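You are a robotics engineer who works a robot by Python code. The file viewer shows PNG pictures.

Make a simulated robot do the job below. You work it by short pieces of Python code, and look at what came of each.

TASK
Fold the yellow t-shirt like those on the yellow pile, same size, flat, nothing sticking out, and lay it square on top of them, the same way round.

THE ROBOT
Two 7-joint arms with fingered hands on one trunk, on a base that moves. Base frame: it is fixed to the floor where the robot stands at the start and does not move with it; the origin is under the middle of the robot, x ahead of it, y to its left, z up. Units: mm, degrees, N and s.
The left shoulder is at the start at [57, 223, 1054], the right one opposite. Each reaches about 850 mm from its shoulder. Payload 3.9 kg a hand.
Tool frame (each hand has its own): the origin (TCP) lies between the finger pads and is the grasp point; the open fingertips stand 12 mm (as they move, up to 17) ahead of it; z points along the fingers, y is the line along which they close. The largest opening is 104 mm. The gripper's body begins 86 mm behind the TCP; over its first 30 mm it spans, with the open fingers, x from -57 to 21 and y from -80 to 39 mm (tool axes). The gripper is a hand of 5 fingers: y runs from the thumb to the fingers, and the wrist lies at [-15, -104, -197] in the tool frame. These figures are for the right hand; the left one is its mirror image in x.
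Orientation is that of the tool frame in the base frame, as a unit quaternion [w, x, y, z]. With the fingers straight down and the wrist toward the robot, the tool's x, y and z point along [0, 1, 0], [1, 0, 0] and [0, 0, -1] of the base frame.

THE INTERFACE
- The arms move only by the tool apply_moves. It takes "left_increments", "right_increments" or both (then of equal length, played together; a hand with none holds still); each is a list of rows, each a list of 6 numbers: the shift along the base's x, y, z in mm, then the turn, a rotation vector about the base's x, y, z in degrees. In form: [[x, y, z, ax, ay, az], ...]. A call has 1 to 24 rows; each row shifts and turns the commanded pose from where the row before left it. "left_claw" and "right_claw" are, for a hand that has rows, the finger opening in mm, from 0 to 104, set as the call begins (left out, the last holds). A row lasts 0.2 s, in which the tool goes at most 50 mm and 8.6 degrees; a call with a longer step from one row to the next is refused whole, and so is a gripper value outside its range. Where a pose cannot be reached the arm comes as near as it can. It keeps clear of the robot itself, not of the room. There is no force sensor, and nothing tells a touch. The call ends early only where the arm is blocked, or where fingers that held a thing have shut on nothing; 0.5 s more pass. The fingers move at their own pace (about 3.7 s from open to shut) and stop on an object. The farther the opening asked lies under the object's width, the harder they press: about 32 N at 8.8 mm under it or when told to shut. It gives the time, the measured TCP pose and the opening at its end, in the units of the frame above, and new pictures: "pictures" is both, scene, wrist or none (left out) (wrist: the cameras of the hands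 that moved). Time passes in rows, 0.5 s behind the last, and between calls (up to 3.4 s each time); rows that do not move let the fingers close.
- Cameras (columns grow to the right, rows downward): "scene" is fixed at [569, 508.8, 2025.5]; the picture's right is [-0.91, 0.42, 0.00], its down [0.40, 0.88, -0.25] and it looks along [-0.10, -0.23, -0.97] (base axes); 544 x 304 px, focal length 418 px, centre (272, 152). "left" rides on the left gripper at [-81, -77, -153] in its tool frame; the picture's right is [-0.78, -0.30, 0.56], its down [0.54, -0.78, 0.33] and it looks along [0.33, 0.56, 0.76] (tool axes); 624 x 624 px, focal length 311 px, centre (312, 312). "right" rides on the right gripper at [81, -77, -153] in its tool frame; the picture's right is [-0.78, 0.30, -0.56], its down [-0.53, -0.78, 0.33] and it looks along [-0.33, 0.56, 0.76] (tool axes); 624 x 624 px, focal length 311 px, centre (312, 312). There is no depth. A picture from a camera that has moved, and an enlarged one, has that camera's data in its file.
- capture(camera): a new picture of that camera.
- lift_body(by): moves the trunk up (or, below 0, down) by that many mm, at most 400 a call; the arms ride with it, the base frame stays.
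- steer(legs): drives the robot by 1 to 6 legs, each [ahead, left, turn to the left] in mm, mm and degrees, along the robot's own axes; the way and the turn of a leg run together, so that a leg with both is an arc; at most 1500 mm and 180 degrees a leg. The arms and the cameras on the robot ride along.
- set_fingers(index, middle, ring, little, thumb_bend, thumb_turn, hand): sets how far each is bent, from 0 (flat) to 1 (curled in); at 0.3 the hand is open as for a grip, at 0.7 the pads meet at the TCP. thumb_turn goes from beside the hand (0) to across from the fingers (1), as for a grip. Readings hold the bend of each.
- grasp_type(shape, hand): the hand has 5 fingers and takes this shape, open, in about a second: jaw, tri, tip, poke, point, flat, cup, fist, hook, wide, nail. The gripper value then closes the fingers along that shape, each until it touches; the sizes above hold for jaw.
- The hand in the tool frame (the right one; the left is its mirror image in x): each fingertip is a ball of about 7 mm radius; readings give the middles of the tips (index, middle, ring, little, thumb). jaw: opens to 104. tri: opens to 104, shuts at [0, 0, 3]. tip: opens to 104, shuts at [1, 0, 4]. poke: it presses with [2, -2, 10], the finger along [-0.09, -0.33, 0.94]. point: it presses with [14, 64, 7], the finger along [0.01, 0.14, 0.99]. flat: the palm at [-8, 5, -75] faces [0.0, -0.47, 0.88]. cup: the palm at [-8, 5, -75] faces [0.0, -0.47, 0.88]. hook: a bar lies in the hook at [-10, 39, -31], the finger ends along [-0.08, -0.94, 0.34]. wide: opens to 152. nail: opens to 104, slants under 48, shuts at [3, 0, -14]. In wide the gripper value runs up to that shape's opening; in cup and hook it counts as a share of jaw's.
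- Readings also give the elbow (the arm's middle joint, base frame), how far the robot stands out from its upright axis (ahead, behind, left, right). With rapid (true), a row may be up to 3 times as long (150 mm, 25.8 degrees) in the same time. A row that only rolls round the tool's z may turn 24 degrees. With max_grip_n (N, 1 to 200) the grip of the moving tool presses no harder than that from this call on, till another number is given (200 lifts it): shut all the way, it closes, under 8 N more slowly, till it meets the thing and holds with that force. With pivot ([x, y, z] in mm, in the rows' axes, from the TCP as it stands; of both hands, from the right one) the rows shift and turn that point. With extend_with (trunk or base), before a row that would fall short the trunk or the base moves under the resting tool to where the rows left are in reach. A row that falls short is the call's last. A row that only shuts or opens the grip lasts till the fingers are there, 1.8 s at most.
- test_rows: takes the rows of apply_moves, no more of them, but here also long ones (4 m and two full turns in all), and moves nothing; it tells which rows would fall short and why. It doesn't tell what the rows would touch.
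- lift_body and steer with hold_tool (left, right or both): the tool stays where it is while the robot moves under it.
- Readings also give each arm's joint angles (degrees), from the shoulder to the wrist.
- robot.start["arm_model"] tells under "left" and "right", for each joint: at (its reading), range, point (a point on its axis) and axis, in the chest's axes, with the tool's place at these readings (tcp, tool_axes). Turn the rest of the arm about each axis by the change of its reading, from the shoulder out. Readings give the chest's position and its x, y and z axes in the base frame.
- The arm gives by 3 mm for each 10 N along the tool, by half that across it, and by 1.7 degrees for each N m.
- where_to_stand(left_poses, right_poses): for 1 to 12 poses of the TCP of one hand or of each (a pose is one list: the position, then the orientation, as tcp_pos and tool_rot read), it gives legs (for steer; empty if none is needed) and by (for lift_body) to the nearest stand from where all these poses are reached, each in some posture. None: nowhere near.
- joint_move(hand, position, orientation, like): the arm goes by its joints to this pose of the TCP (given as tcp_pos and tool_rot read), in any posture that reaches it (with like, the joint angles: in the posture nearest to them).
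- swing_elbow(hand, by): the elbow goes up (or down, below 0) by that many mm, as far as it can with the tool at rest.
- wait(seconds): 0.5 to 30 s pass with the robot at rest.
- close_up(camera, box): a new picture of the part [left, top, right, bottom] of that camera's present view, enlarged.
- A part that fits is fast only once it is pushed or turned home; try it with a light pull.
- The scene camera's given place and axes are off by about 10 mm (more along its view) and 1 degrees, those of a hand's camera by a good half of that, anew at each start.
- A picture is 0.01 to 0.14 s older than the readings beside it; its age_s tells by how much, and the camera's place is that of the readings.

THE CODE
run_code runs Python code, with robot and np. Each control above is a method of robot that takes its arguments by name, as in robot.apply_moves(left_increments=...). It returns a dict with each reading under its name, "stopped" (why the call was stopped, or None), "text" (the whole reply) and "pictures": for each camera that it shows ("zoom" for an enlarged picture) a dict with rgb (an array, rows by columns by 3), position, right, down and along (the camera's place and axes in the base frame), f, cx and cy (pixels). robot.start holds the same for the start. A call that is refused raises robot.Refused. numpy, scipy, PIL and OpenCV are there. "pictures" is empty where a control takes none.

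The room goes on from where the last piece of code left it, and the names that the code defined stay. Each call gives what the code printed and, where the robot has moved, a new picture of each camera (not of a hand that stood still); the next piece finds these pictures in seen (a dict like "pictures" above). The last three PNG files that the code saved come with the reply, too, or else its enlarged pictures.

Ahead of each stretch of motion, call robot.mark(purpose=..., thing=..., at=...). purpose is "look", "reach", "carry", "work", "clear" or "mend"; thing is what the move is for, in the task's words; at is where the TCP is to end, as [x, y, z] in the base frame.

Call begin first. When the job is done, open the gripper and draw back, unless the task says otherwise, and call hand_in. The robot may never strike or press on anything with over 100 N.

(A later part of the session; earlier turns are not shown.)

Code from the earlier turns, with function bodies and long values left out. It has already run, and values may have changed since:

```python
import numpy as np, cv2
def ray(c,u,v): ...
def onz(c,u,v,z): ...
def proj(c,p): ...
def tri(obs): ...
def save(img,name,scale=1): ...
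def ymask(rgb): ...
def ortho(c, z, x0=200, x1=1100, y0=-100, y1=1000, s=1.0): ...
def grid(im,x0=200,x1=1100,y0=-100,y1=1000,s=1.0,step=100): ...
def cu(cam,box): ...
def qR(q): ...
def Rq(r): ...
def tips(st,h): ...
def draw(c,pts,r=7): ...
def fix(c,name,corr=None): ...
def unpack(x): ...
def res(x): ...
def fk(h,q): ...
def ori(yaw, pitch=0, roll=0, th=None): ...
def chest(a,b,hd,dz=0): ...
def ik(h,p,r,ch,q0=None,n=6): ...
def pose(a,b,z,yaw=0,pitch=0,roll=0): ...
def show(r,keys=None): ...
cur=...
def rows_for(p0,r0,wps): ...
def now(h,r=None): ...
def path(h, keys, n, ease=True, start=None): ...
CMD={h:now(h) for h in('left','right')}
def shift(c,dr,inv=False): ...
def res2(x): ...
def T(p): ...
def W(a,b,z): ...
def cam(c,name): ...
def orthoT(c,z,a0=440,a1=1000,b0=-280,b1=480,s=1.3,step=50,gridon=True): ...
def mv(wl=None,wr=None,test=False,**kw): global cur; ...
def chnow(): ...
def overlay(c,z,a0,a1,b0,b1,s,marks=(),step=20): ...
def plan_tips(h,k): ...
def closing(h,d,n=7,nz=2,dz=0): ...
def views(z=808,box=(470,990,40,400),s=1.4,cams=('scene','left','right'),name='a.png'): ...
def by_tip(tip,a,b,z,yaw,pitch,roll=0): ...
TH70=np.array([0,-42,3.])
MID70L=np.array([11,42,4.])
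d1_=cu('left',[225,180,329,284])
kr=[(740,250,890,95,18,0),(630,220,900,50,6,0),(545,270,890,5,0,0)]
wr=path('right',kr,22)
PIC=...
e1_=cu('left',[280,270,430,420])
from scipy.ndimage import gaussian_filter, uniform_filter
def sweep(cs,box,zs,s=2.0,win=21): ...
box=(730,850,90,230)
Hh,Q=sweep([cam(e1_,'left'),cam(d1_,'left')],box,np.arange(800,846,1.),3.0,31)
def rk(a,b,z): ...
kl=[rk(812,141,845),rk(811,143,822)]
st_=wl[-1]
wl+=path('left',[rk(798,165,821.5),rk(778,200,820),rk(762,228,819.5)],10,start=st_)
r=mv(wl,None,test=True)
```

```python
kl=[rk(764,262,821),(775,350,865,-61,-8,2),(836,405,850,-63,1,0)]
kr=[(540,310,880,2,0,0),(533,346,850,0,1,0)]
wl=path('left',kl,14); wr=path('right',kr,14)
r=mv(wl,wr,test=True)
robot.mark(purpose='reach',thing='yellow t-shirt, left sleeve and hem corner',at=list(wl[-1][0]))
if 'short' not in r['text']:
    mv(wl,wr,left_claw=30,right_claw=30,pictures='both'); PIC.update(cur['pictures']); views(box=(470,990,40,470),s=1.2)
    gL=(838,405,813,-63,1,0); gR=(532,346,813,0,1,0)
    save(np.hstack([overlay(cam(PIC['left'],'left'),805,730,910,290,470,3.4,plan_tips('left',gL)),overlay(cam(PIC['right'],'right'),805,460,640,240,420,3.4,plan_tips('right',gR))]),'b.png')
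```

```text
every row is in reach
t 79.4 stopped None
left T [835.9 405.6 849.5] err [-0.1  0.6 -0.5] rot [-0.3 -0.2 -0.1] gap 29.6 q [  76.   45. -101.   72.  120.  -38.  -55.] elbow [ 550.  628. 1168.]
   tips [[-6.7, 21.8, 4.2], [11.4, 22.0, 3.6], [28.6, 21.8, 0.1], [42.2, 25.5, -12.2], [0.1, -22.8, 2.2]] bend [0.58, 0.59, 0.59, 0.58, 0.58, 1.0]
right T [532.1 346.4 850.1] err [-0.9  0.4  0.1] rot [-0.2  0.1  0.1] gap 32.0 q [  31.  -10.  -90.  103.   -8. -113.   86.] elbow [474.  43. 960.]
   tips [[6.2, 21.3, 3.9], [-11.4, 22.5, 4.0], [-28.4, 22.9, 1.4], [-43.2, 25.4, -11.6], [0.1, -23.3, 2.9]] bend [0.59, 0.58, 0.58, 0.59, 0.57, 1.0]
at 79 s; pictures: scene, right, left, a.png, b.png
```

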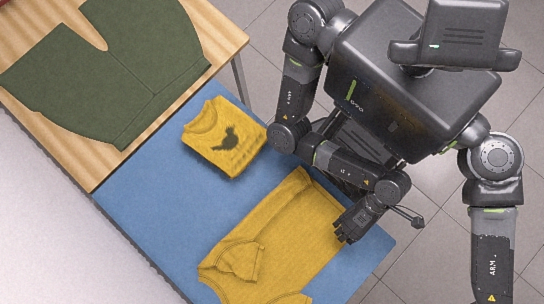

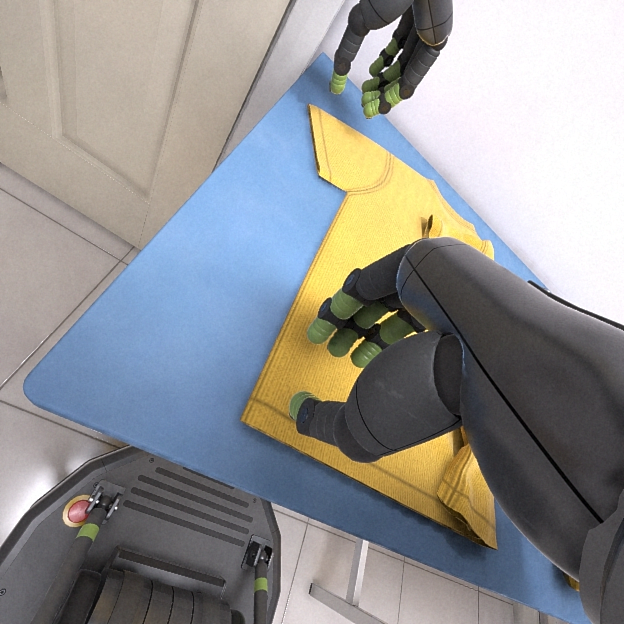

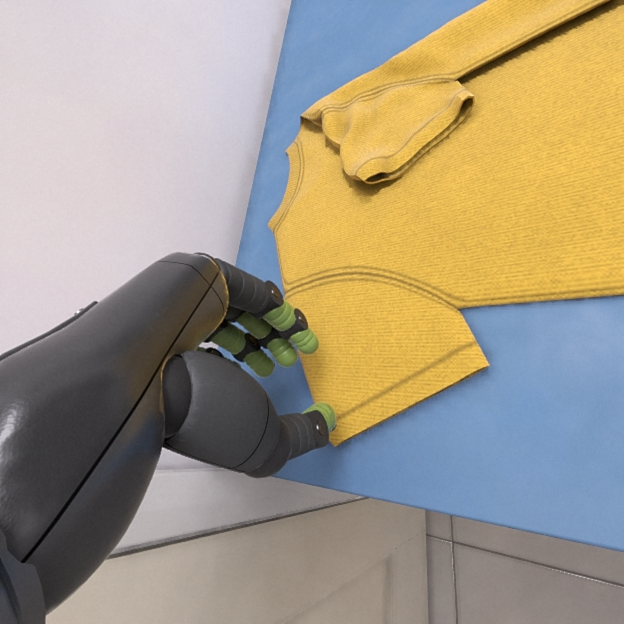

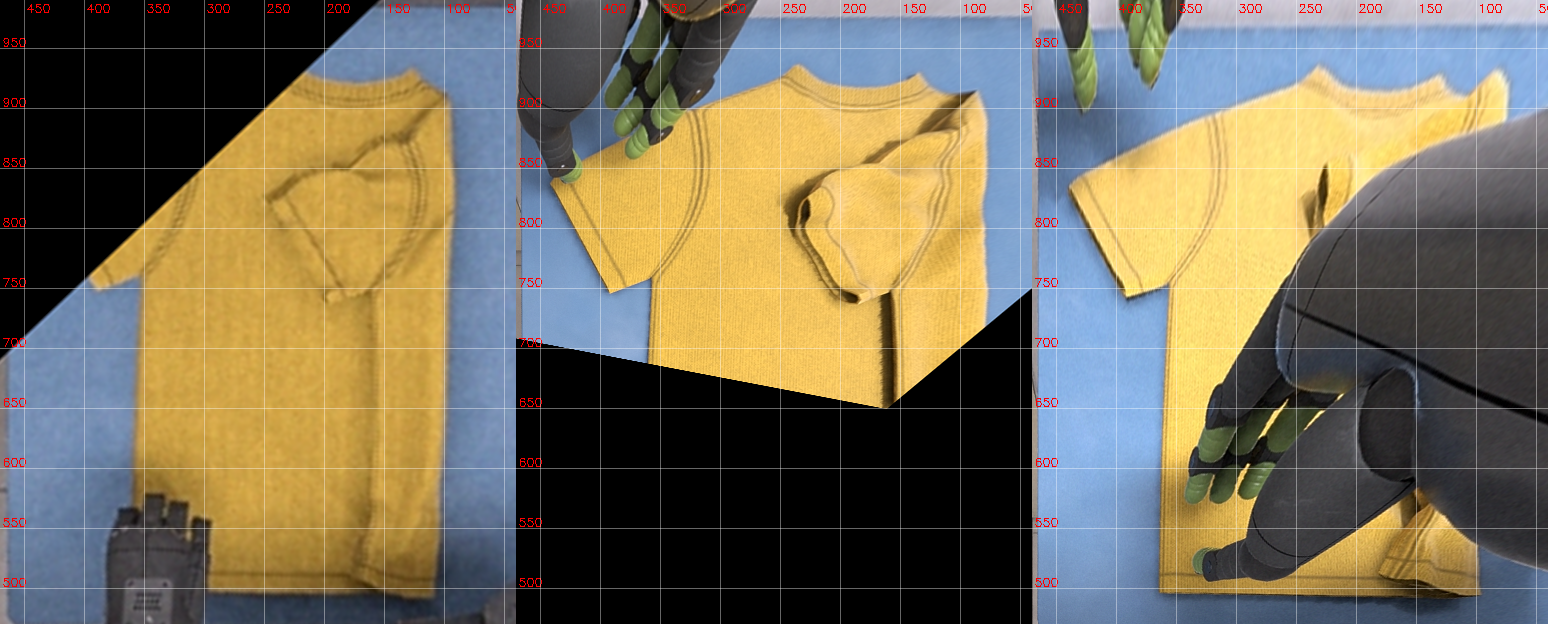

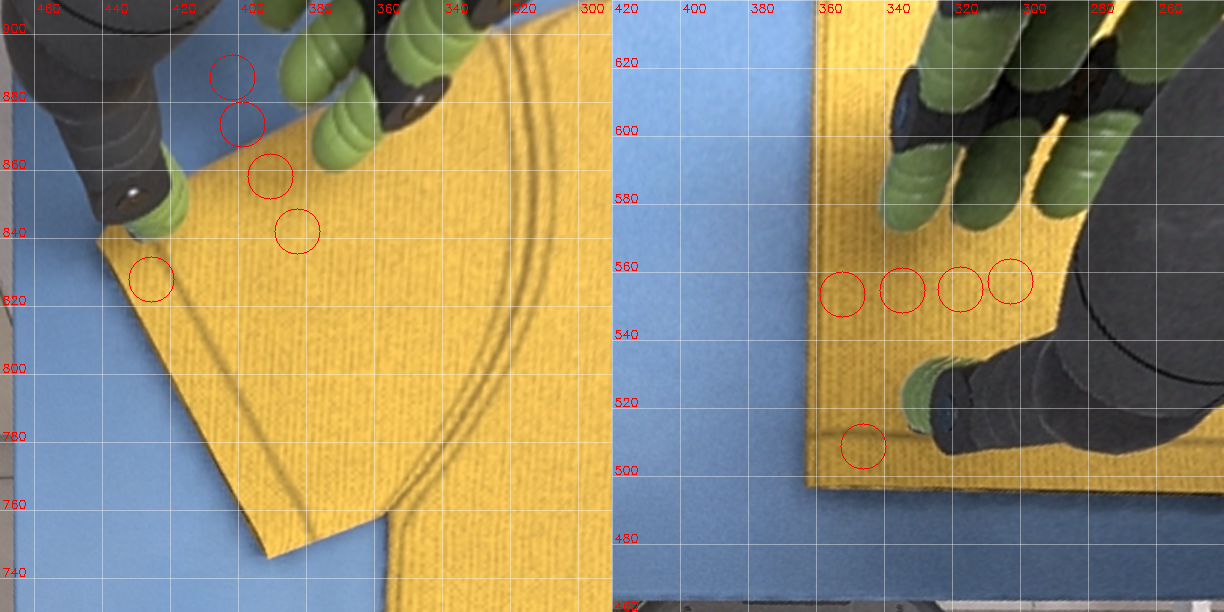

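```python
gL=(839,408,813,-63,2,0); gR=(530,351,812.8,0,1,0)
robot.mark(purpose='reach',thing='yellow t-shirt, left sleeve and hem corner',at=list(W(*gL[:3])))
mv(path('left',[(839,408,826,-63,2,0),gL],7),path('right',[(530,351,826,0,1,0),gR],7))
mv(closing('left',16),closing('right',15),left_claw=0,right_claw=0);
a1_=cu('right',[255,300,385,430]); a2_=cu('left',[240,310,380,450]); a3_=cu('right',[300,50,404,154])
```

```text
t 81.3 stopped None
left T [839.  407.7 814.4] err [ 0.  -0.3  1.4] rot [ 0.1  0.2 -0.2] gap 30.0 q [ 70.  42. -98.  66. 121. -38. -61.] elbow [ 551.  616. 1143.]
   tips [[-6.7, 21.8, 4.2], [11.4, 22.0, 3.6], [28.6, 21.8, 0.1], [42.2, 25.5, -12.2], [0.1, -22.8, 2.2]] bend [0.58, 0.59, 0.59, 0.58, 0.58, 1.0]
right T [528.7 351.6 813.8] err [-1.3  0.6  1. ] rot [-0.2  0.1  0.1] gap 30.4 q [  29.  -10.  -92.   98.  -10. -107.   88.] elbow [462.  40. 952.]
   tips [[6.4, 21.1, 3.9], [-11.4, 22.5, 4.0], [-28.2, 19.6, 0.3], [-43.2, 21.1, -11.8], [0.1, -19.9, 2.6]] bend [0.59, 0.59, 0.61, 0.61, 0.59, 1.0]
t 83.3 stopped stopped in row 4 (right hand): the held thing left the tool; the commanded pose is now the measured one
left T [844.2 398.4 815.1] err [-2.1  4.7  2.1] rot [ 0.1  0.3 -0.2] gap 0.0 q [  71.   41. -100.   66.  122.  -37.  -61.] elbow [ 558.  610. 1145.]
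   tips [[-5.9, 1.2, 4.2], [11.2, 1.6, 3.8], [28.1, -0.3, -0.3], [43.2, 2.6, -12.0], [0.0, -12.0, 4.3]] bend [0.7, 0.71, 0.72, 0.72, 0.7, 1.0]
right T [538.8 351.4 814.3] err [-6.2  0.4  1.5] rot [-0.2  0.1  0.1] gap 0.0 q [  29.  -10.  -90.   97.   -9. -106.   88.] elbow [465.  39. 953.]
   tips [[5.4, 5.3, 4.9], [-9.0, 1.2, 4.0], [-28.4, 0.1, 1.4], [-43.0, 2.6, -12.0], [0.1, -0.4, 3.2]] bend [0.68, 0.71, 0.72, 0.72, 0.7, 1.0]
at 84 s; pictures: scene, right, left, 142_zoom.png, 143_zoom.png, 144_zoom.png
```

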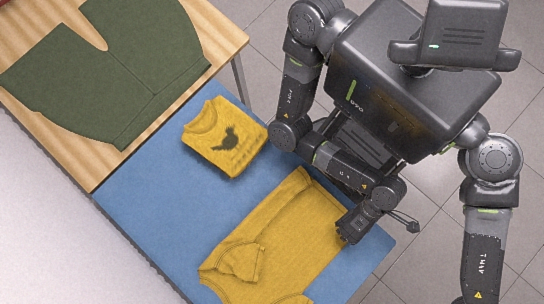

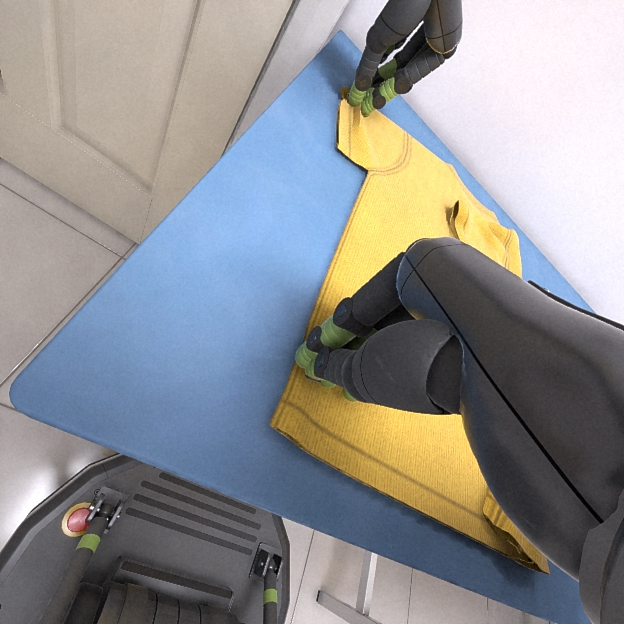

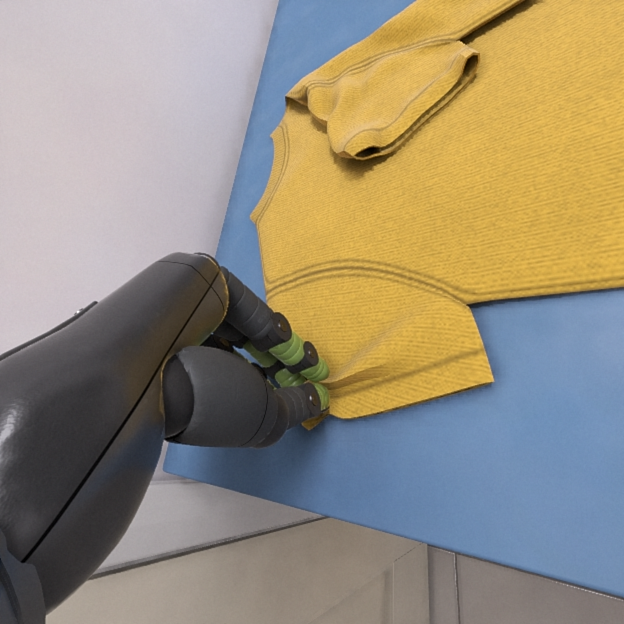

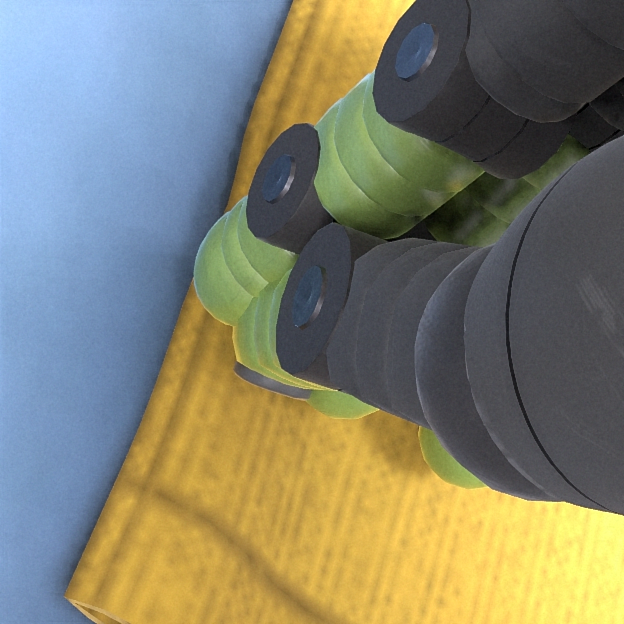

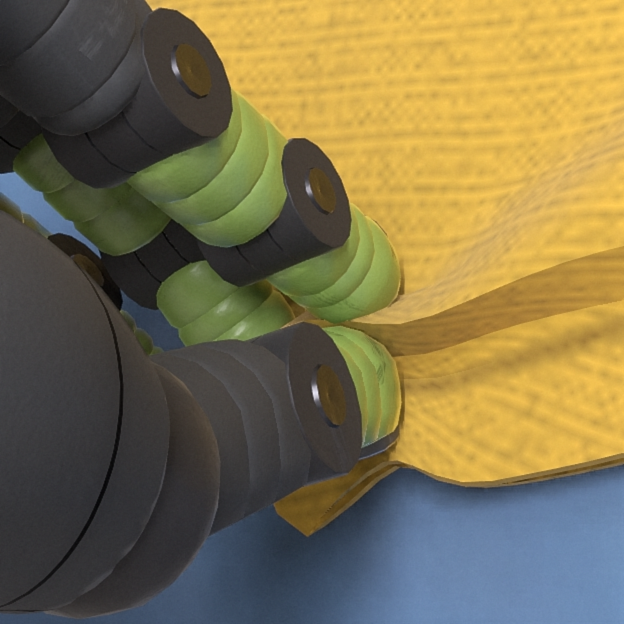

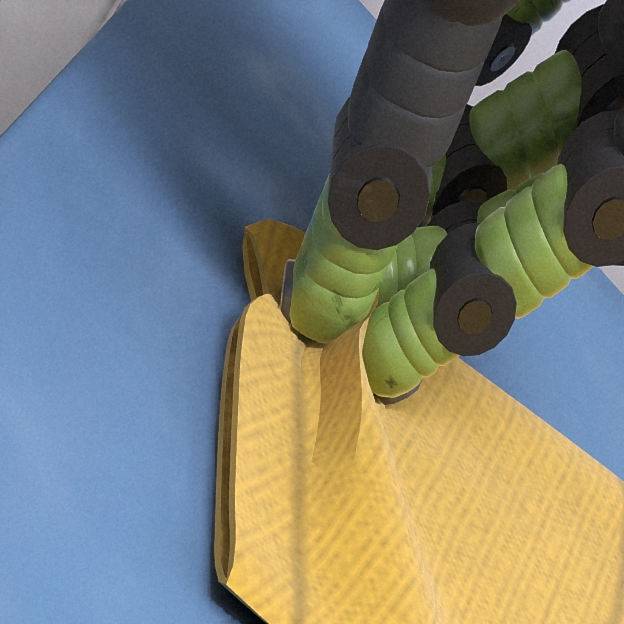

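```python
CMD={h:now(h) for h in('left','right')}
hc=T(onz(cam(a1_,'right'),68,597,805)); print('hem corner',hc)
robot.mark(purpose='mend',thing='yellow t-shirt, left hem corner',at=list(W(hc[0]+34,hc[1]-12,812)))
A_,B_=hc[0]+34,hc[1]-12
wr=path('right',[(537,351,822,0,1,0)],2); wr+=path('right',[(A_,B_,823,0,2.5,0)],5,start=wr[-1]); wr+=path('right',[(A_,B_,811.8,0,2.5,0)],3,start=wr[-1])
mv(None,wr,right_claw=35)
```

```text
hem corner [499.69084076 364.30380285 805.        ]
t 86.1 stopped None
right T [534.1 352.6 814.2] err [0.4 0.3 2.4] rot [-0.1  0.2  0.3] gap 35.9 q [  29.  -10.  -92.   97.  -11. -107.   88.] elbow [462.  40. 952.]
   tips [[6.2, 23.5, 3.8], [-10.9, 24.6, 3.7], [-27.9, 25.5, 0.7], [-42.3, 26.8, -12.3], [0.0, -26.4, 3.3]] bend [0.57, 0.57, 0.57, 0.57, 0.56, 1.0]
at 86 s; pictures: scene, right
```

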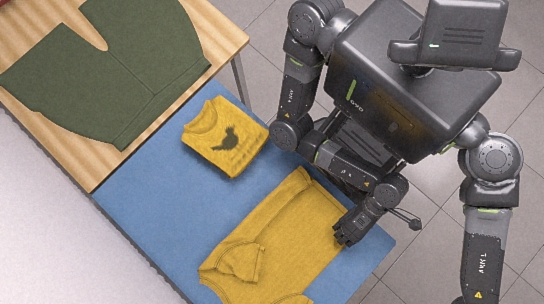

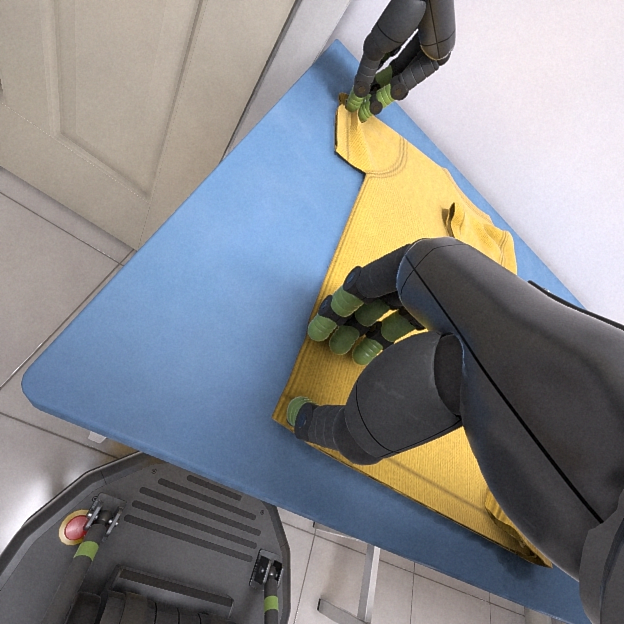

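```python
mv(None,closing('right',16,n=7,nz=1),right_claw=0)
a1_=cu('right',[255,300,385,430])
```

```text
t 88.3 stopped None
right T [550.  352.7 814.2] err [0.3 0.4 2.4] rot [-0.   0.2  0.3] gap 0.0 q [  30.   -9.  -90.   96.  -10. -105.   87.] elbow [468.  39. 955.]
   tips [[6.5, 4.4, 4.2], [-12.8, 2.2, 4.9], [-28.4, -0.2, 0.8], [-43.6, 2.5, -11.0], [-0.2, -9.1, 2.7]] bend [0.7, 0.71, 0.72, 0.72, 0.7, 1.0]
at 89 s; pictures: scene, right, 149_zoom.png
```

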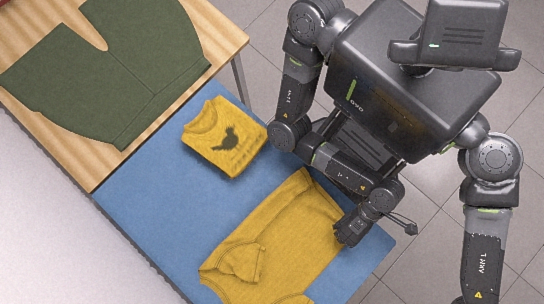

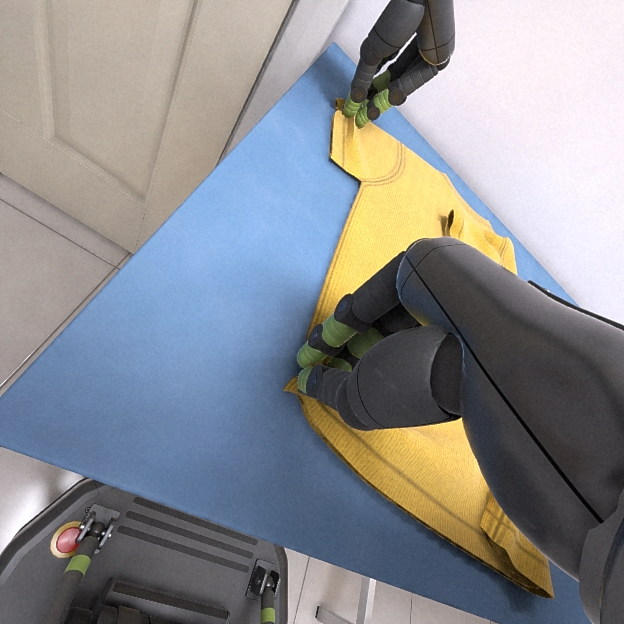

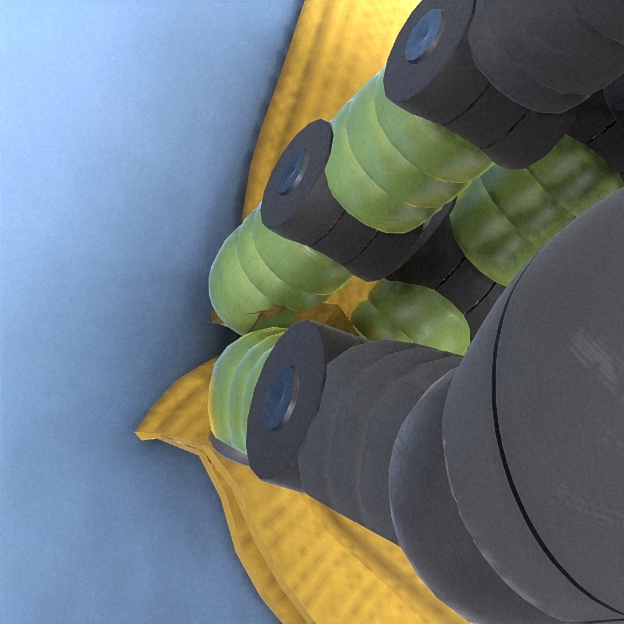

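```python
kl=[(844,385,848,-66,1,0),(844,358,878,-72,0,0),(843,326,897,-78,-2,0)]
kr=[(548,343,833,0,2,-6),(545,325,848,0,2,-14),(543,308,853,0,2,-21)]
wl=path('left',kl,8); wr=path('right',kr,8)
r=mv(wl,wr,test=True)
robot.mark(purpose='work',thing='yellow t-shirt, fold left side in',at=list(W(843,200,846)))
if 'short' not in r['text']:
    mv(wl,wr,pictures='both'); PIC.update(cur['pictures']); views(box=(470,990,40,470),s=1.2)
```

```text
every row is in reach
t 91.0 stopped None
left T [843.4 326.7 896.8] err [ 0.4  0.7 -0.2] rot [-0.1  0.2 -0.1] gap 0.0 q [  82.   34. -101.   69.  120.  -50.  -57.] elbow [ 592.  577. 1189.]
   tips [[-7.2, 3.1, 3.6], [9.6, 1.4, 4.1], [28.1, -0.3, -0.3], [43.2, 2.6, -12.0], [0.2, -9.9, 3.7]] bend [0.7, 0.71, 0.72, 0.72, 0.7, 1.0]
right T [543.9 308.4 853. ] err [0.9 0.4 0. ] rot [ 0.  0. -0.] gap 0.0 q [ 27.   9. -87. 120. -12. -93.  95.] elbow [458. -66. 942.]
   tips [[7.1, 5.2, 5.3], [-12.0, 1.6, 5.2], [-28.4, -0.2, 0.8], [-42.9, 0.9, -12.5], [-0.3, -7.1, 2.9]] bend [0.68, 0.71, 0.72, 0.72, 0.71, 1.0]
at 91 s; pictures: scene, right, left, a.png
```

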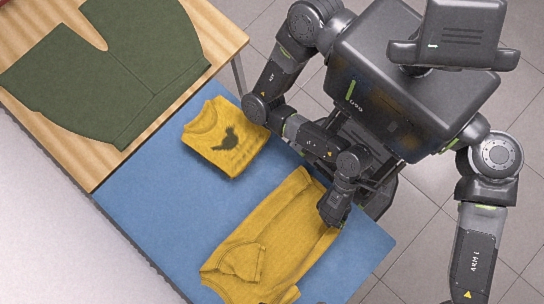

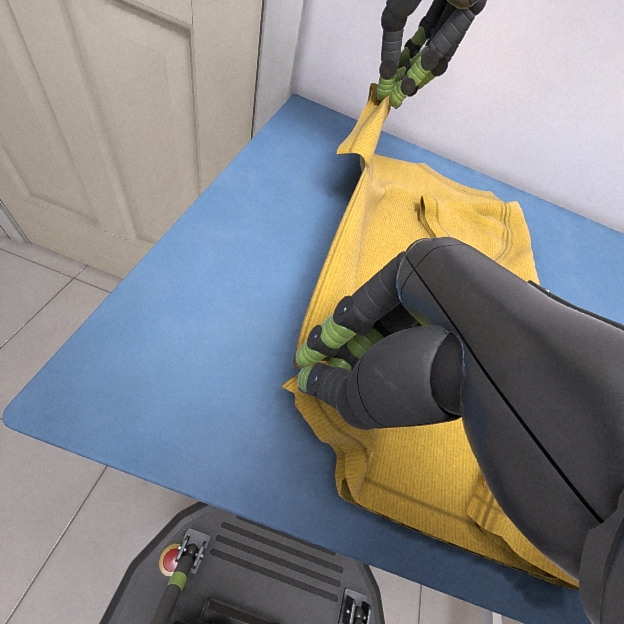

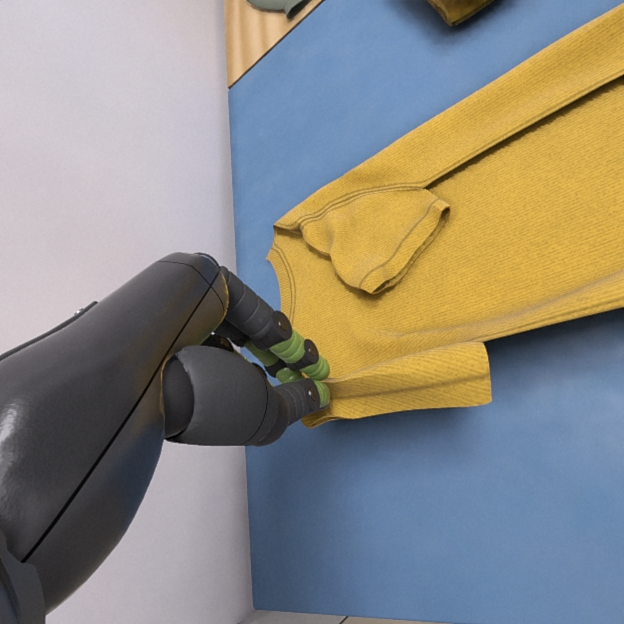

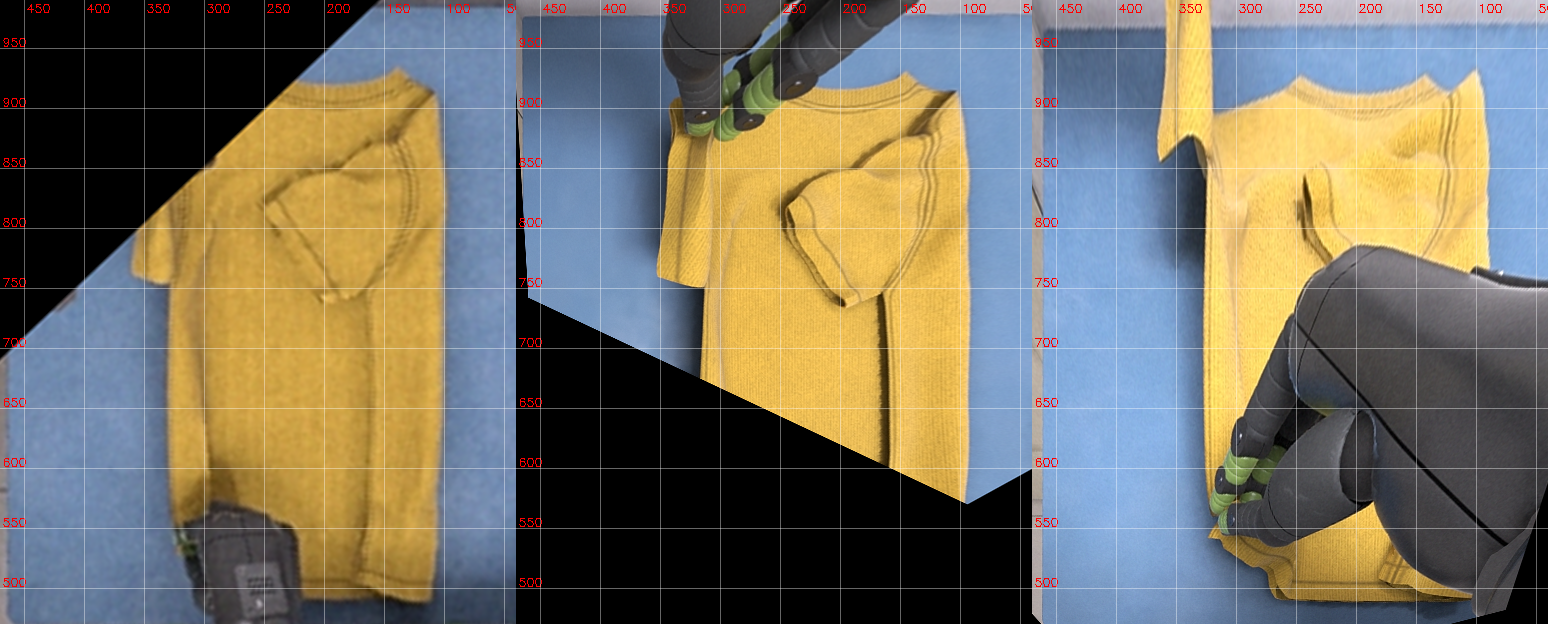

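```python
kl=[(842,290,897,-85,-8,0),(842,248,881,-90,-16,0),(842,215,851,-94,-24,0)]
kr=[(541,292,854,0,2,-29),(538,277,849,0,2,-37),(535,263,839,0,2,-44)]
wl=path('left',kl,11); wr=path('right',kr,11)
r=mv(wl,wr,test=True)
if 'short' not in r['text']:
    mv(wl,wr,pictures='both'); PIC.update(cur['pictures']); views()
    save(cu('right',[310,90,490,270])['rgb'],'b.png')
```

```text
every row is in reach
t 94.5 stopped None
left T [841.7 214.9 850.4] err [-0.3 -0.1 -0.6] rot [ 0.  -0.3 -0.2] gap 0.0 q [  82.    3. -111.   46.  110.  -61.  -56.] elbow [ 636.  409. 1179.]
   tips [[-7.2, 3.1, 3.6], [9.6, 1.4, 4.1], [28.1, -0.3, -0.3], [43.2, 2.6, -12.0], [-0.4, -9.0, 3.5]] bend [0.7, 0.71, 0.72, 0.72, 0.7, 1.0]
right T [536.  263.1 838.4] err [ 1.   0.1 -0.6] rot [ 0.3  0.1 -0.1] gap 0.0 q [ 20.  31. -86. 125. -24. -58. 114.] elbow [ 407. -187.  959.]
   tips [[7.1, 5.2, 5.3], [-12.0, 1.6, 5.2], [-28.4, -0.2, 0.8], [-42.9, 0.9, -12.5], [-0.3, -7.1, 2.9]] bend [0.68, 0.71, 0.72, 0.72, 0.71, 1.0]
at 95 s; pictures: scene, right, left, a.png, b.png
```

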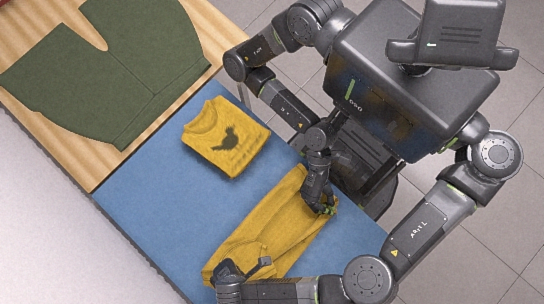

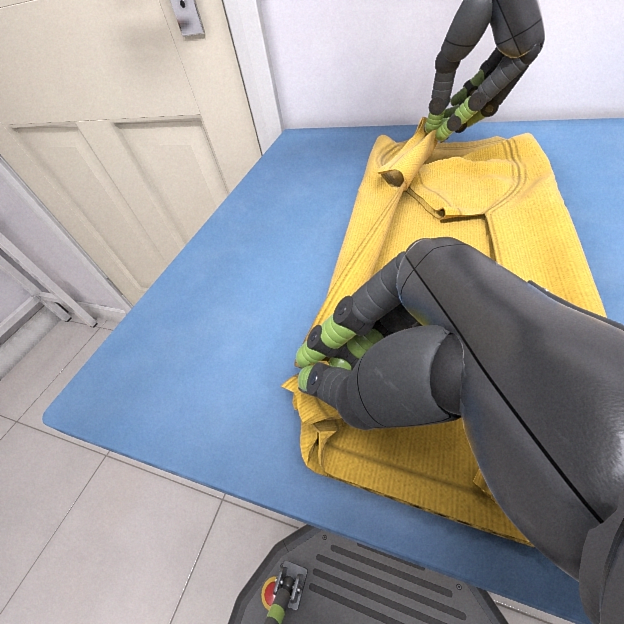

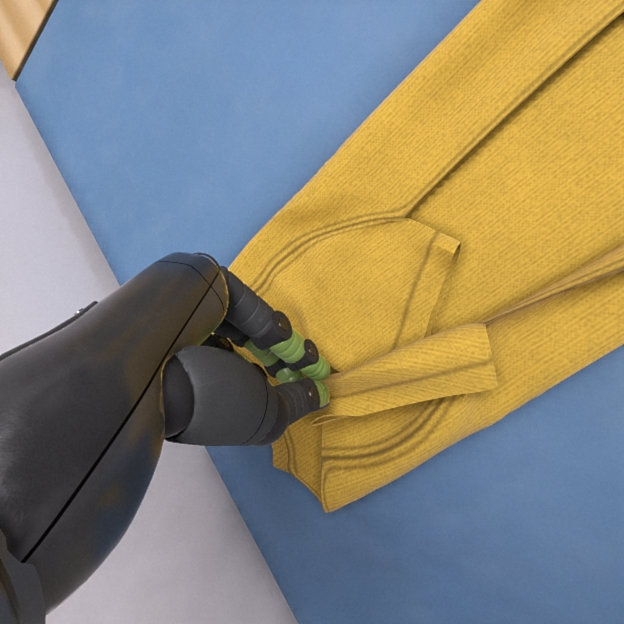

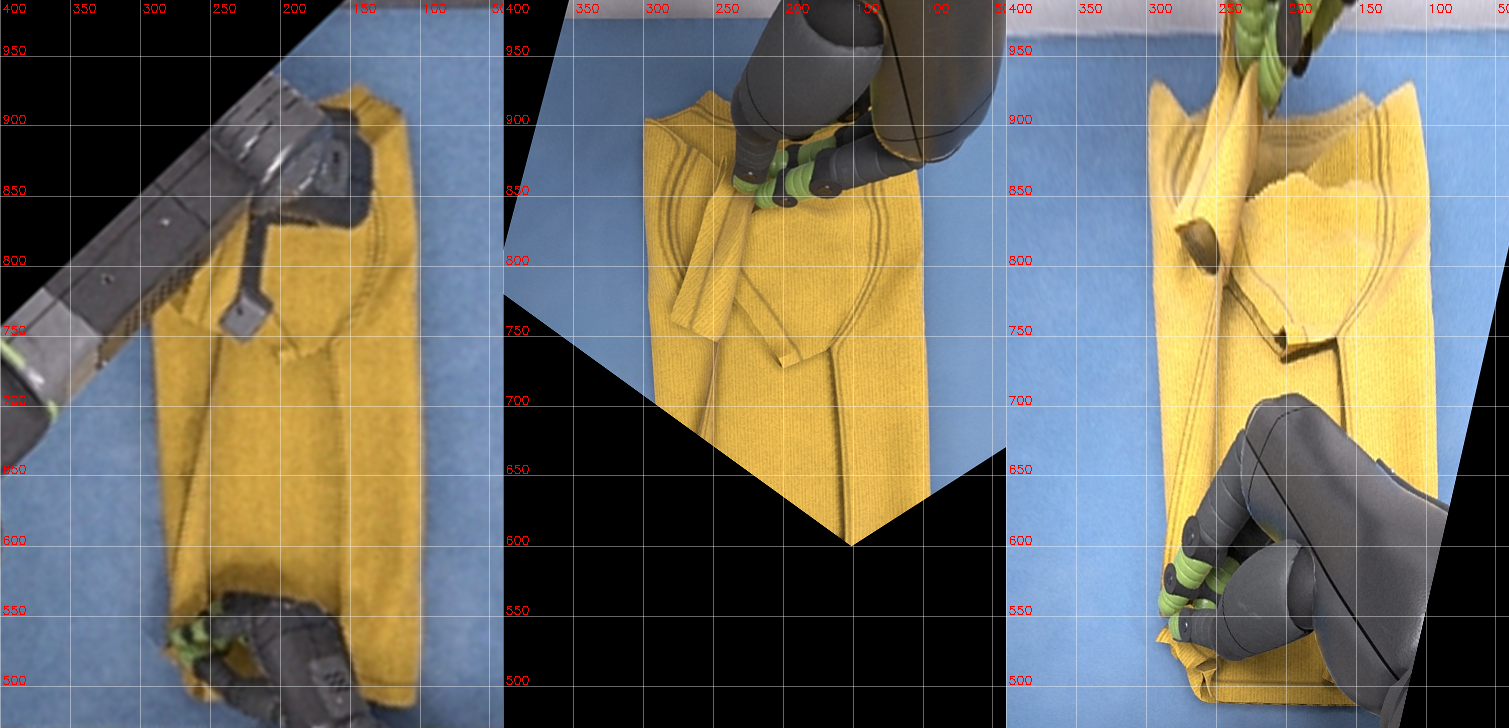

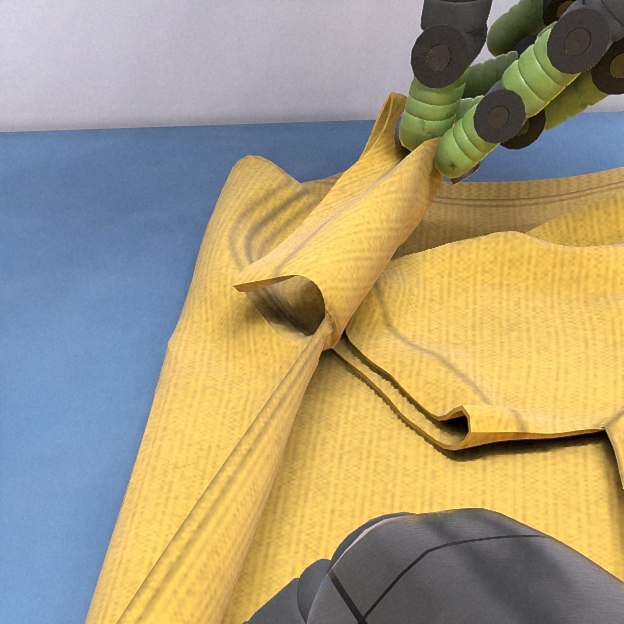

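```python
wl=path('left',[(843,192,846,-96,-29,0)],4); wr=path('right',[(530,257,838,0,2,-47)],4)
r=mv(wl,wr,test=True)
if 'short' not in r['text']:
    mv(wl,wr)
    robot.mark(purpose='clear',thing='yellow t-shirt, left side',at=list(W(838,168,848)))
    wl=path('left',[(838,168,848,-97,-29,0)],6,ease=False); wr=path('right',[(523,249,841,0,2,-47)],6,ease=False)
    mv(wl,wr,left_claw=34,right_claw=34,pictures='both'); PIC.update(cur['pictures']); views()
    f1_=cu('right',[310,90,490,270]); save(f1_['rgb'],'b.png'); f2_=cu('right',[230,330,390,490]); save(f2_['rgb'],'c.png')
```

```text
every row is in reach
t 95.8 stopped None
left T [843.2 192.6 845.3] err [ 0.2  0.6 -0.7] rot [ 0.2 -0.2  0. ] gap 0.0 q [  81.   -5. -112.   36.  108.  -65.  -57.] elbow [ 630.  363. 1171.]
   tips [[-7.2, 3.1, 3.6], [9.6, 1.4, 4.1], [28.1, -0.3, -0.3], [43.2, 2.6, -12.0], [-0.4, -9.0, 3.5]] bend [0.7, 0.71, 0.72, 0.72, 0.7, 1.0]
right T [531.3 256.7 837.4] err [ 1.3 -0.3 -0.6] rot [-0.  -0.2 -0.2] gap 0.0 q [ 18.  34. -86. 125. -28. -54. 119.] elbow [ 400. -199.  965.]
   tips [[7.1, 5.2, 5.3], [-12.0, 1.6, 5.2], [-28.4, -0.2, 0.8], [-42.9, 0.9, -12.5], [-0.3, -7.1, 2.9]] bend [0.68, 0.71, 0.72, 0.72, 0.71, 1.0]
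t 97.5 stopped None
left T [838.5 168.2 847.2] err [ 0.5  0.2 -0.8] rot [ 0.1 -0.1  0. ] gap 34.3 q [ 76.  -8. -98.  32.  94. -70. -57.] elbow [ 622.  344. 1151.]
   tips [[-6.6, 24.4, 4.5], [11.2, 25.3, 3.8], [27.3, 24.3, -0.3], [43.2, 26.6, -12.4], [-0.7, -25.2, 3.4]] bend [0.57, 0.57, 0.57, 0.57, 0.57, 1.0]
right T [523.7 248.6 841.1] err [ 0.7 -0.4  0.1] rot [ 0.2 -0.2 -0.2] gap 34.3 q [ 18.  35. -86. 127. -28. -54. 119.] elbow [ 394. -207.  968.]
   tips [[5.5, 24.7, 3.8], [-11.3, 23.4, 3.9], [-27.4, 23.3, -0.1], [-43.1, 27.4, -12.0], [-0.4, -25.2, 3.3]] bend [0.57, 0.57, 0.57, 0.57, 0.57, 1.0]
at 98 s; pictures: scene, right, left, a.png, b.png, c.png
```

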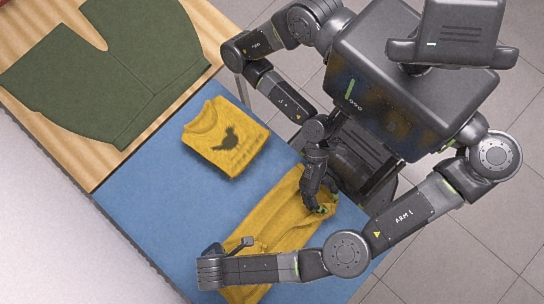

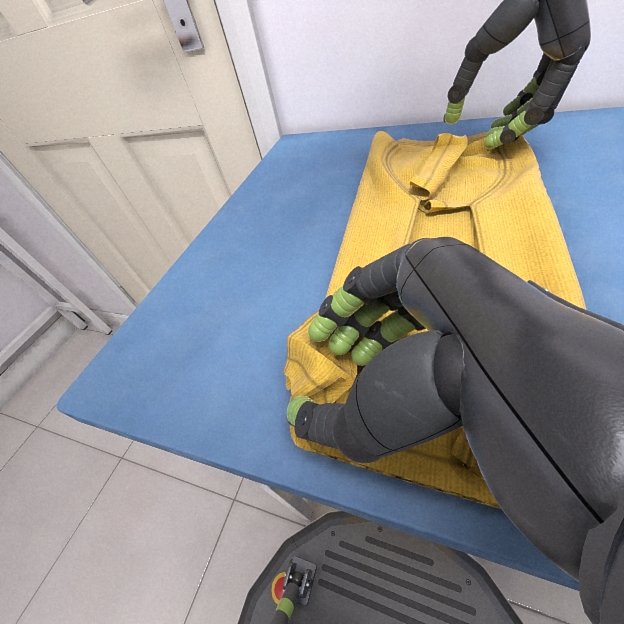

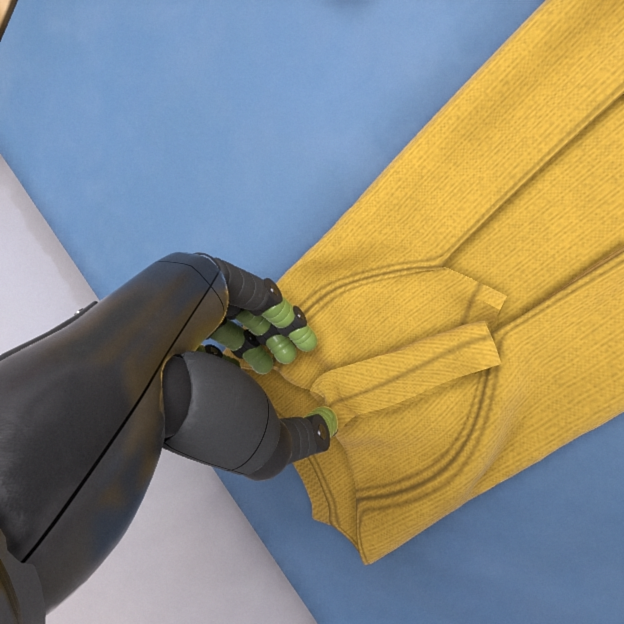

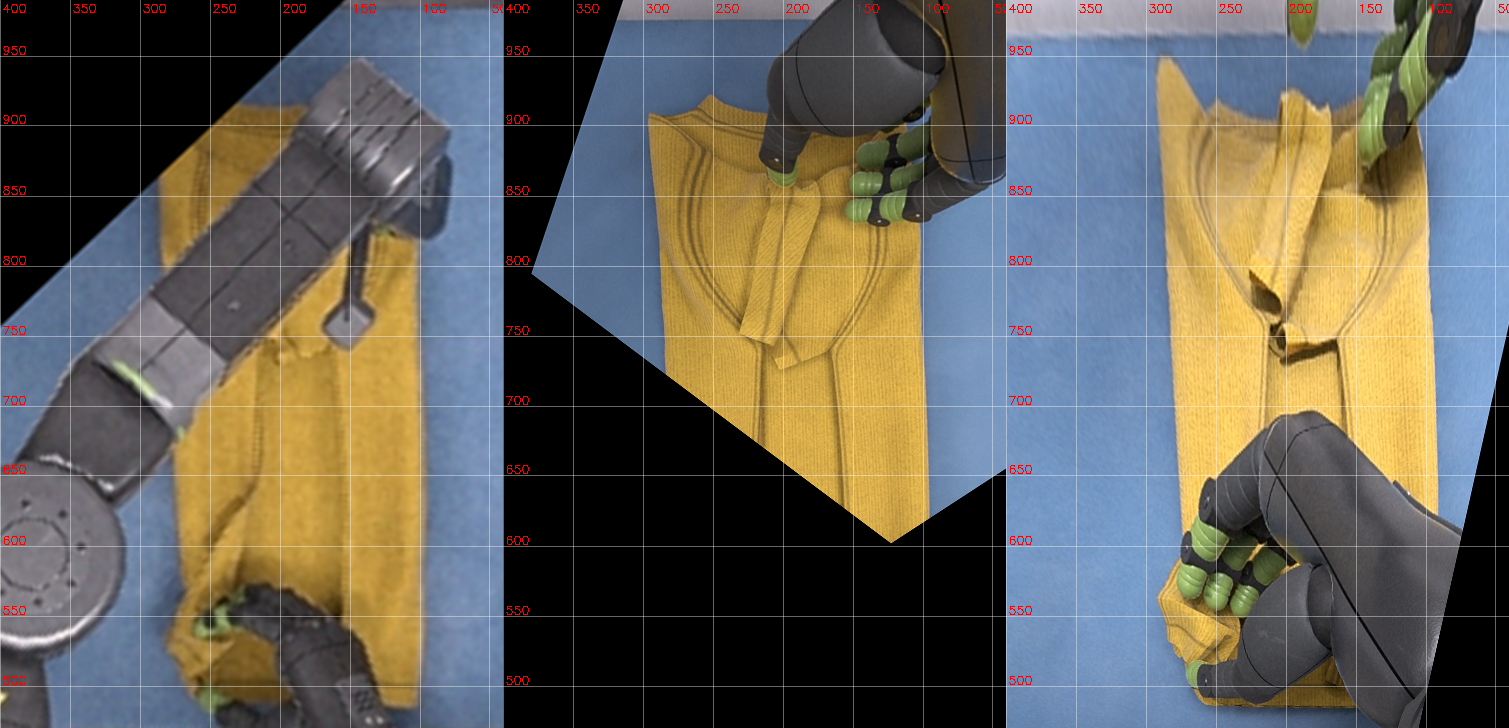

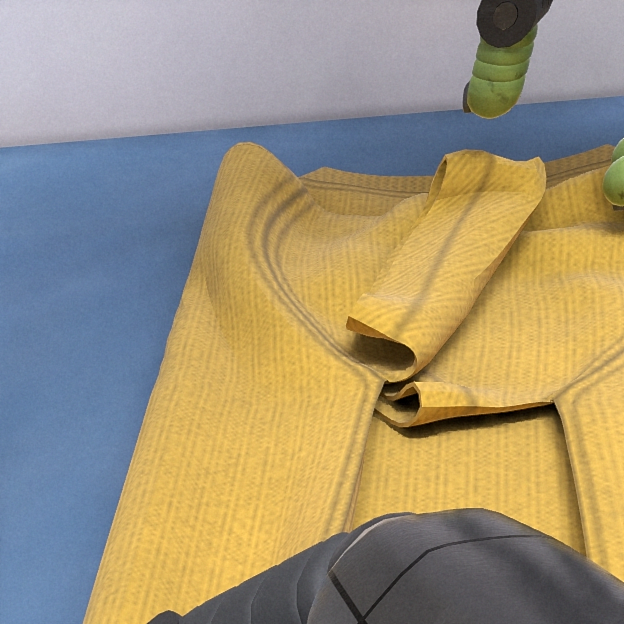

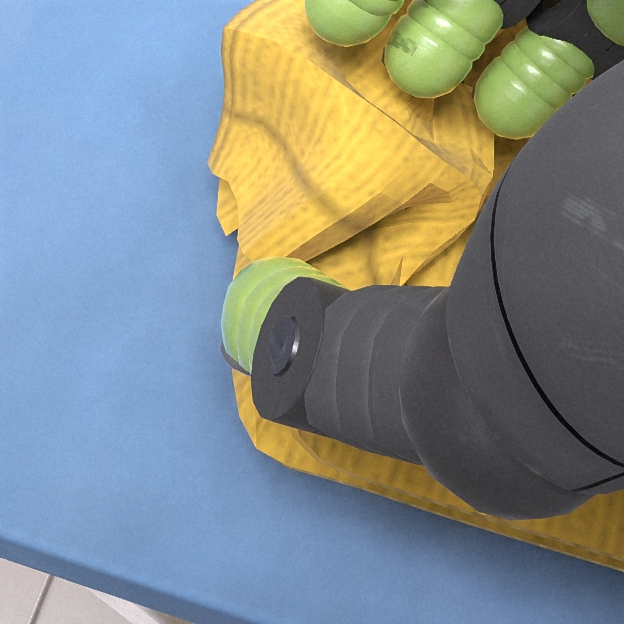

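```python
g1_=cu('left',[300,280,530,520]); g2_=cu('scene',[295,180,355,230])
cR,cL=cam(f1_,'right'),cam(g1_,'left')
def lpx(u,v): return (u-300+5)*624/240,(v-280)*624/240
print(g1_['f']/310.9,g1_['cx'],g1_['cy'])
box=(730,900,130,300)
Hh,Q=sweep([cL,cam(cu('scene',[220,235,300,304]),'scene')],box,np.arange(800,850,1.),2.0,25)
Hh,Q=sweep([cL,cR],box,np.arange(800,850,1.),2.0,29)
print('   ',' '.join('%4d'%b for b in range(290,130,-10)))
for a in range(890,730,-10):
    print(a,' '.join(('%4d'%Hh[int((900-a)*2),int((300-b)*2)] if Q[int((900-a)*2),int((300-b)*2)]>.5 else '   .') for b in range(290,130,-10)))
```

```text
2.5998713412672885 44.2 83.2
     290  280  270  260  250  240  230  220  210  200  190  180  170  160  150  140
890    .    .    .    .    .    .    .    .    .    .    .  823    .    .    .    .
880    .    .    .    .    .    .    .    .    .    .    .  826    .    .    .    .
870    .    .    .  817  811    .    .    .    .    .    .    .    .    .    .    .
860    .    .    .  815  812    .    .    .    .    .    .    .    .    .    .    .
850    .    .    .    .    .    .    .    .    .    .    .    .    .    .    .    .
840    .    .    .    .    .    .    .    .    .    .  823    .    .    .    .    .
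830    .    .    .    .    .    .    .    .    .  821  822  823  823    .    .    .
820    .  821    .    .    .    .    .    .    .  818    .  821    .    .    .    .
810    .  821    .  830  828    .    .    .  812  815    .    .    .    .    .    .
800  818  822    .  822    .    .    .    .  815  815  809  809    .    .    .    .
790    .  822    .    .    .    .    .    .  818  817  809    .    .    .    .    .
780    .    .    .    .    .    .    .    .  822  820  811    .    .    .    .    .
770    .    .    .    .    .    .    .    .  825    .  811    .    .    .    .    .
760    .    .    .    .    .    .    .    .    .    .    .    .  806    .    .    .
750    .    .    .    .    .    .    .    .    .    .    .    .    .    .    .    .
740    .    .    .    .    .    .    .    .    .    .    .    .    .    .    .    .
at 98 s; pictures: 164_zoom.png, 165_zoom.png, 166_zoom.png
```

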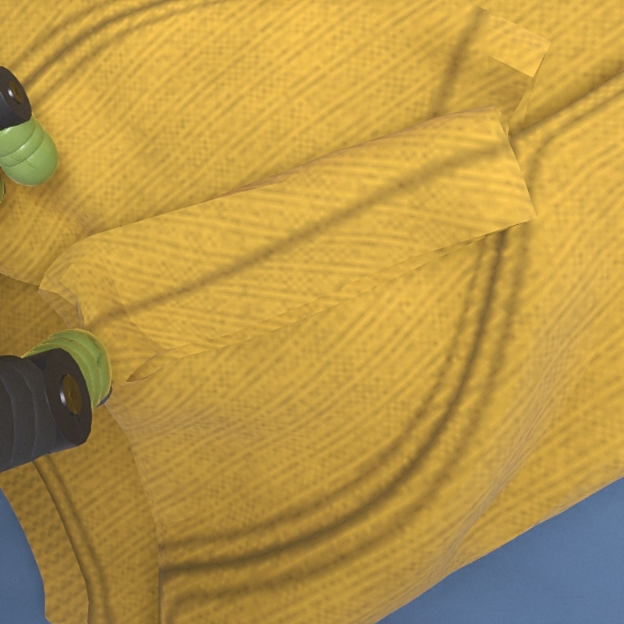

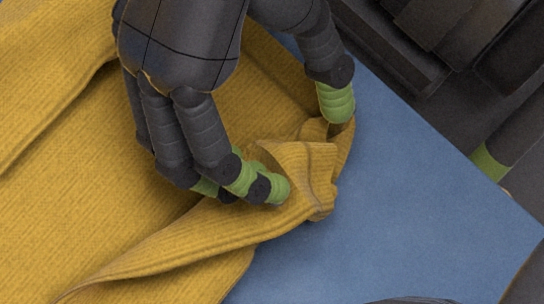

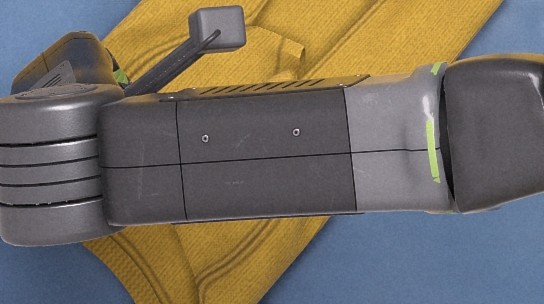

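```python
for n,o in {'lip inner':[(cR,349,320),(cL,534,217)],'pit':[(cR,383,381),(cL,526,137)],'lip outer':[(cR,445,157),(cL,128,381)],'top outer':[(cR,541,158),(cL,42,285)],'Rcuff corner':[(cR,420,383),(cL,534,77)]}.items():
    p,e=tri(o); print(n,np.round(T(p),1),e)
cR2,cS=cam(f2_,'right'),cam(g2_,'scene')
for n,o in {'corner':[(cR2,208,165),(cS,336,183)],'corner2':[(cR2,226,236),(cS,334,200)],'hem pt':[(cR2,240,258),(cS,336,143)],'foldpt':[(cR2,257,448),(cS,355,118)]}.items():
    p,e=tri(o); print(n,np.round(T(p),1),e)
```

```text
lip inner [752.6 222.9 831.5] [array([-2.5, -0.8]), array([-2.5, -3.3])]
pit [743.1 212.2 817.9] [array([-4.6, -1.2]), array([-4.3, -5.5])]
lip outer [840.4 203.  839.8] [array([-2.3, -0.5]), array([-1.7, -3.2])]
top outer [845.1 174.4 835.7] [array([-3.9, -0.2]), array([-2.6, -4.4])]
Rcuff corner [734.6 202.1 822.3] [array([-5.8, -1.2]), array([-5.2, -6.5])]
corner [523.  274.5 827.7] [array([ 2.4, -0.7]), array([0.9, 0.1])]
corner2 [524.6 279.9 796.7] [array([ 2.4, -0.7]), array([1. , 0.1])]
hem pt [508.7 262.6 828.7] [array([ 6.2, -1.9]), array([2.1, 0.3])]
foldpt [488.9 260.6 800.3] [array([-1.2,  0.4]), array([-0.4, -0. ])]
at 98 s; pictures: none, as the robot has not moved
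```

```python
MID70R=np.array([-11,42,4.])
def rkR(a,b,z,yaw=85): return by_tip(MID70R,a,b,z,yaw,-14,-5)
kl=[(830,176,876,-99,-12,0),by_tip(TH70,806,230,865,-104,18),by_tip(TH70,805,231,837,-105,24)]
kr=[(533,246,880,25,0,-32),rkR(528,302,862,75),rkR(526,304,822)]
wl=path('left',kl,18); wr=path('right',kr,18)
r=mv(wl,wr,test=True)
robot.mark(purpose='reach',thing='yellow t-shirt, curled cuff and hem corner',at=list(wl[-1][0]))
if 'short' not in r['text']:
    mv(wl,wr,left_claw=70,right_claw=70,pictures='both'); PIC.update(cur['pictures']); views()
    print([np.round(T(p)) for p in tips(cur,'left')]); print([np.round(T(p)) for p in tips(cur,'right')])
    save(cu('left',[240,270,500,530])['rgb'],'b.png'); save(cu('right',[200,260,420,480])['rgb'],'c.png')
```

```text
every row is in reach
t 102.5 stopped None
left T [796.5 195.5 856.9] err [1.1 0.4 0.1] rot [-0.2 -0.3  0.3] gap 70.2 q [ 59.  16. -69.  47. 124. -72. -95.] elbow [ 588.  485. 1072.]
   tips [[-5.8, 42.3, 4.1], [10.7, 42.1, 3.4], [26.0, 42.2, 0.4], [42.0, 42.3, -13.1], [-0.3, -43.7, 3.1]] bend [0.43, 0.43, 0.44, 0.44, 0.43, 0.99]
right T [512.9 264.8 837. ] err [ 0.9 -0.7  0. ] rot [ 0.1 -0.2 -0.1] gap 70.6 q [  75.    9. -112.  114.   57.  -52.   32.] elbow [ 624.  -69. 1142.]
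   tips [[5.6, 41.8, 4.2], [-10.7, 41.5, 3.8], [-26.5, 42.6, 0.6], [-42.4, 44.0, -13.0], [-0.1, -42.3, 2.6]] bend [0.43, 0.43, 0.43, 0.43, 0.42, 0.99]
[array([781., 158., 870.]), array([797., 154., 871.]), array([812., 152., 874.]), array([829., 153., 886.]), array([806., 233., 836.])]
[array([511., 305., 823.]), array([527., 303., 822.]), array([543., 303., 824.]), array([560., 306., 836.]), array([509., 223., 845.])]
at 102 s; pictures: scene, right, left, a.png, b.png, c.png
```

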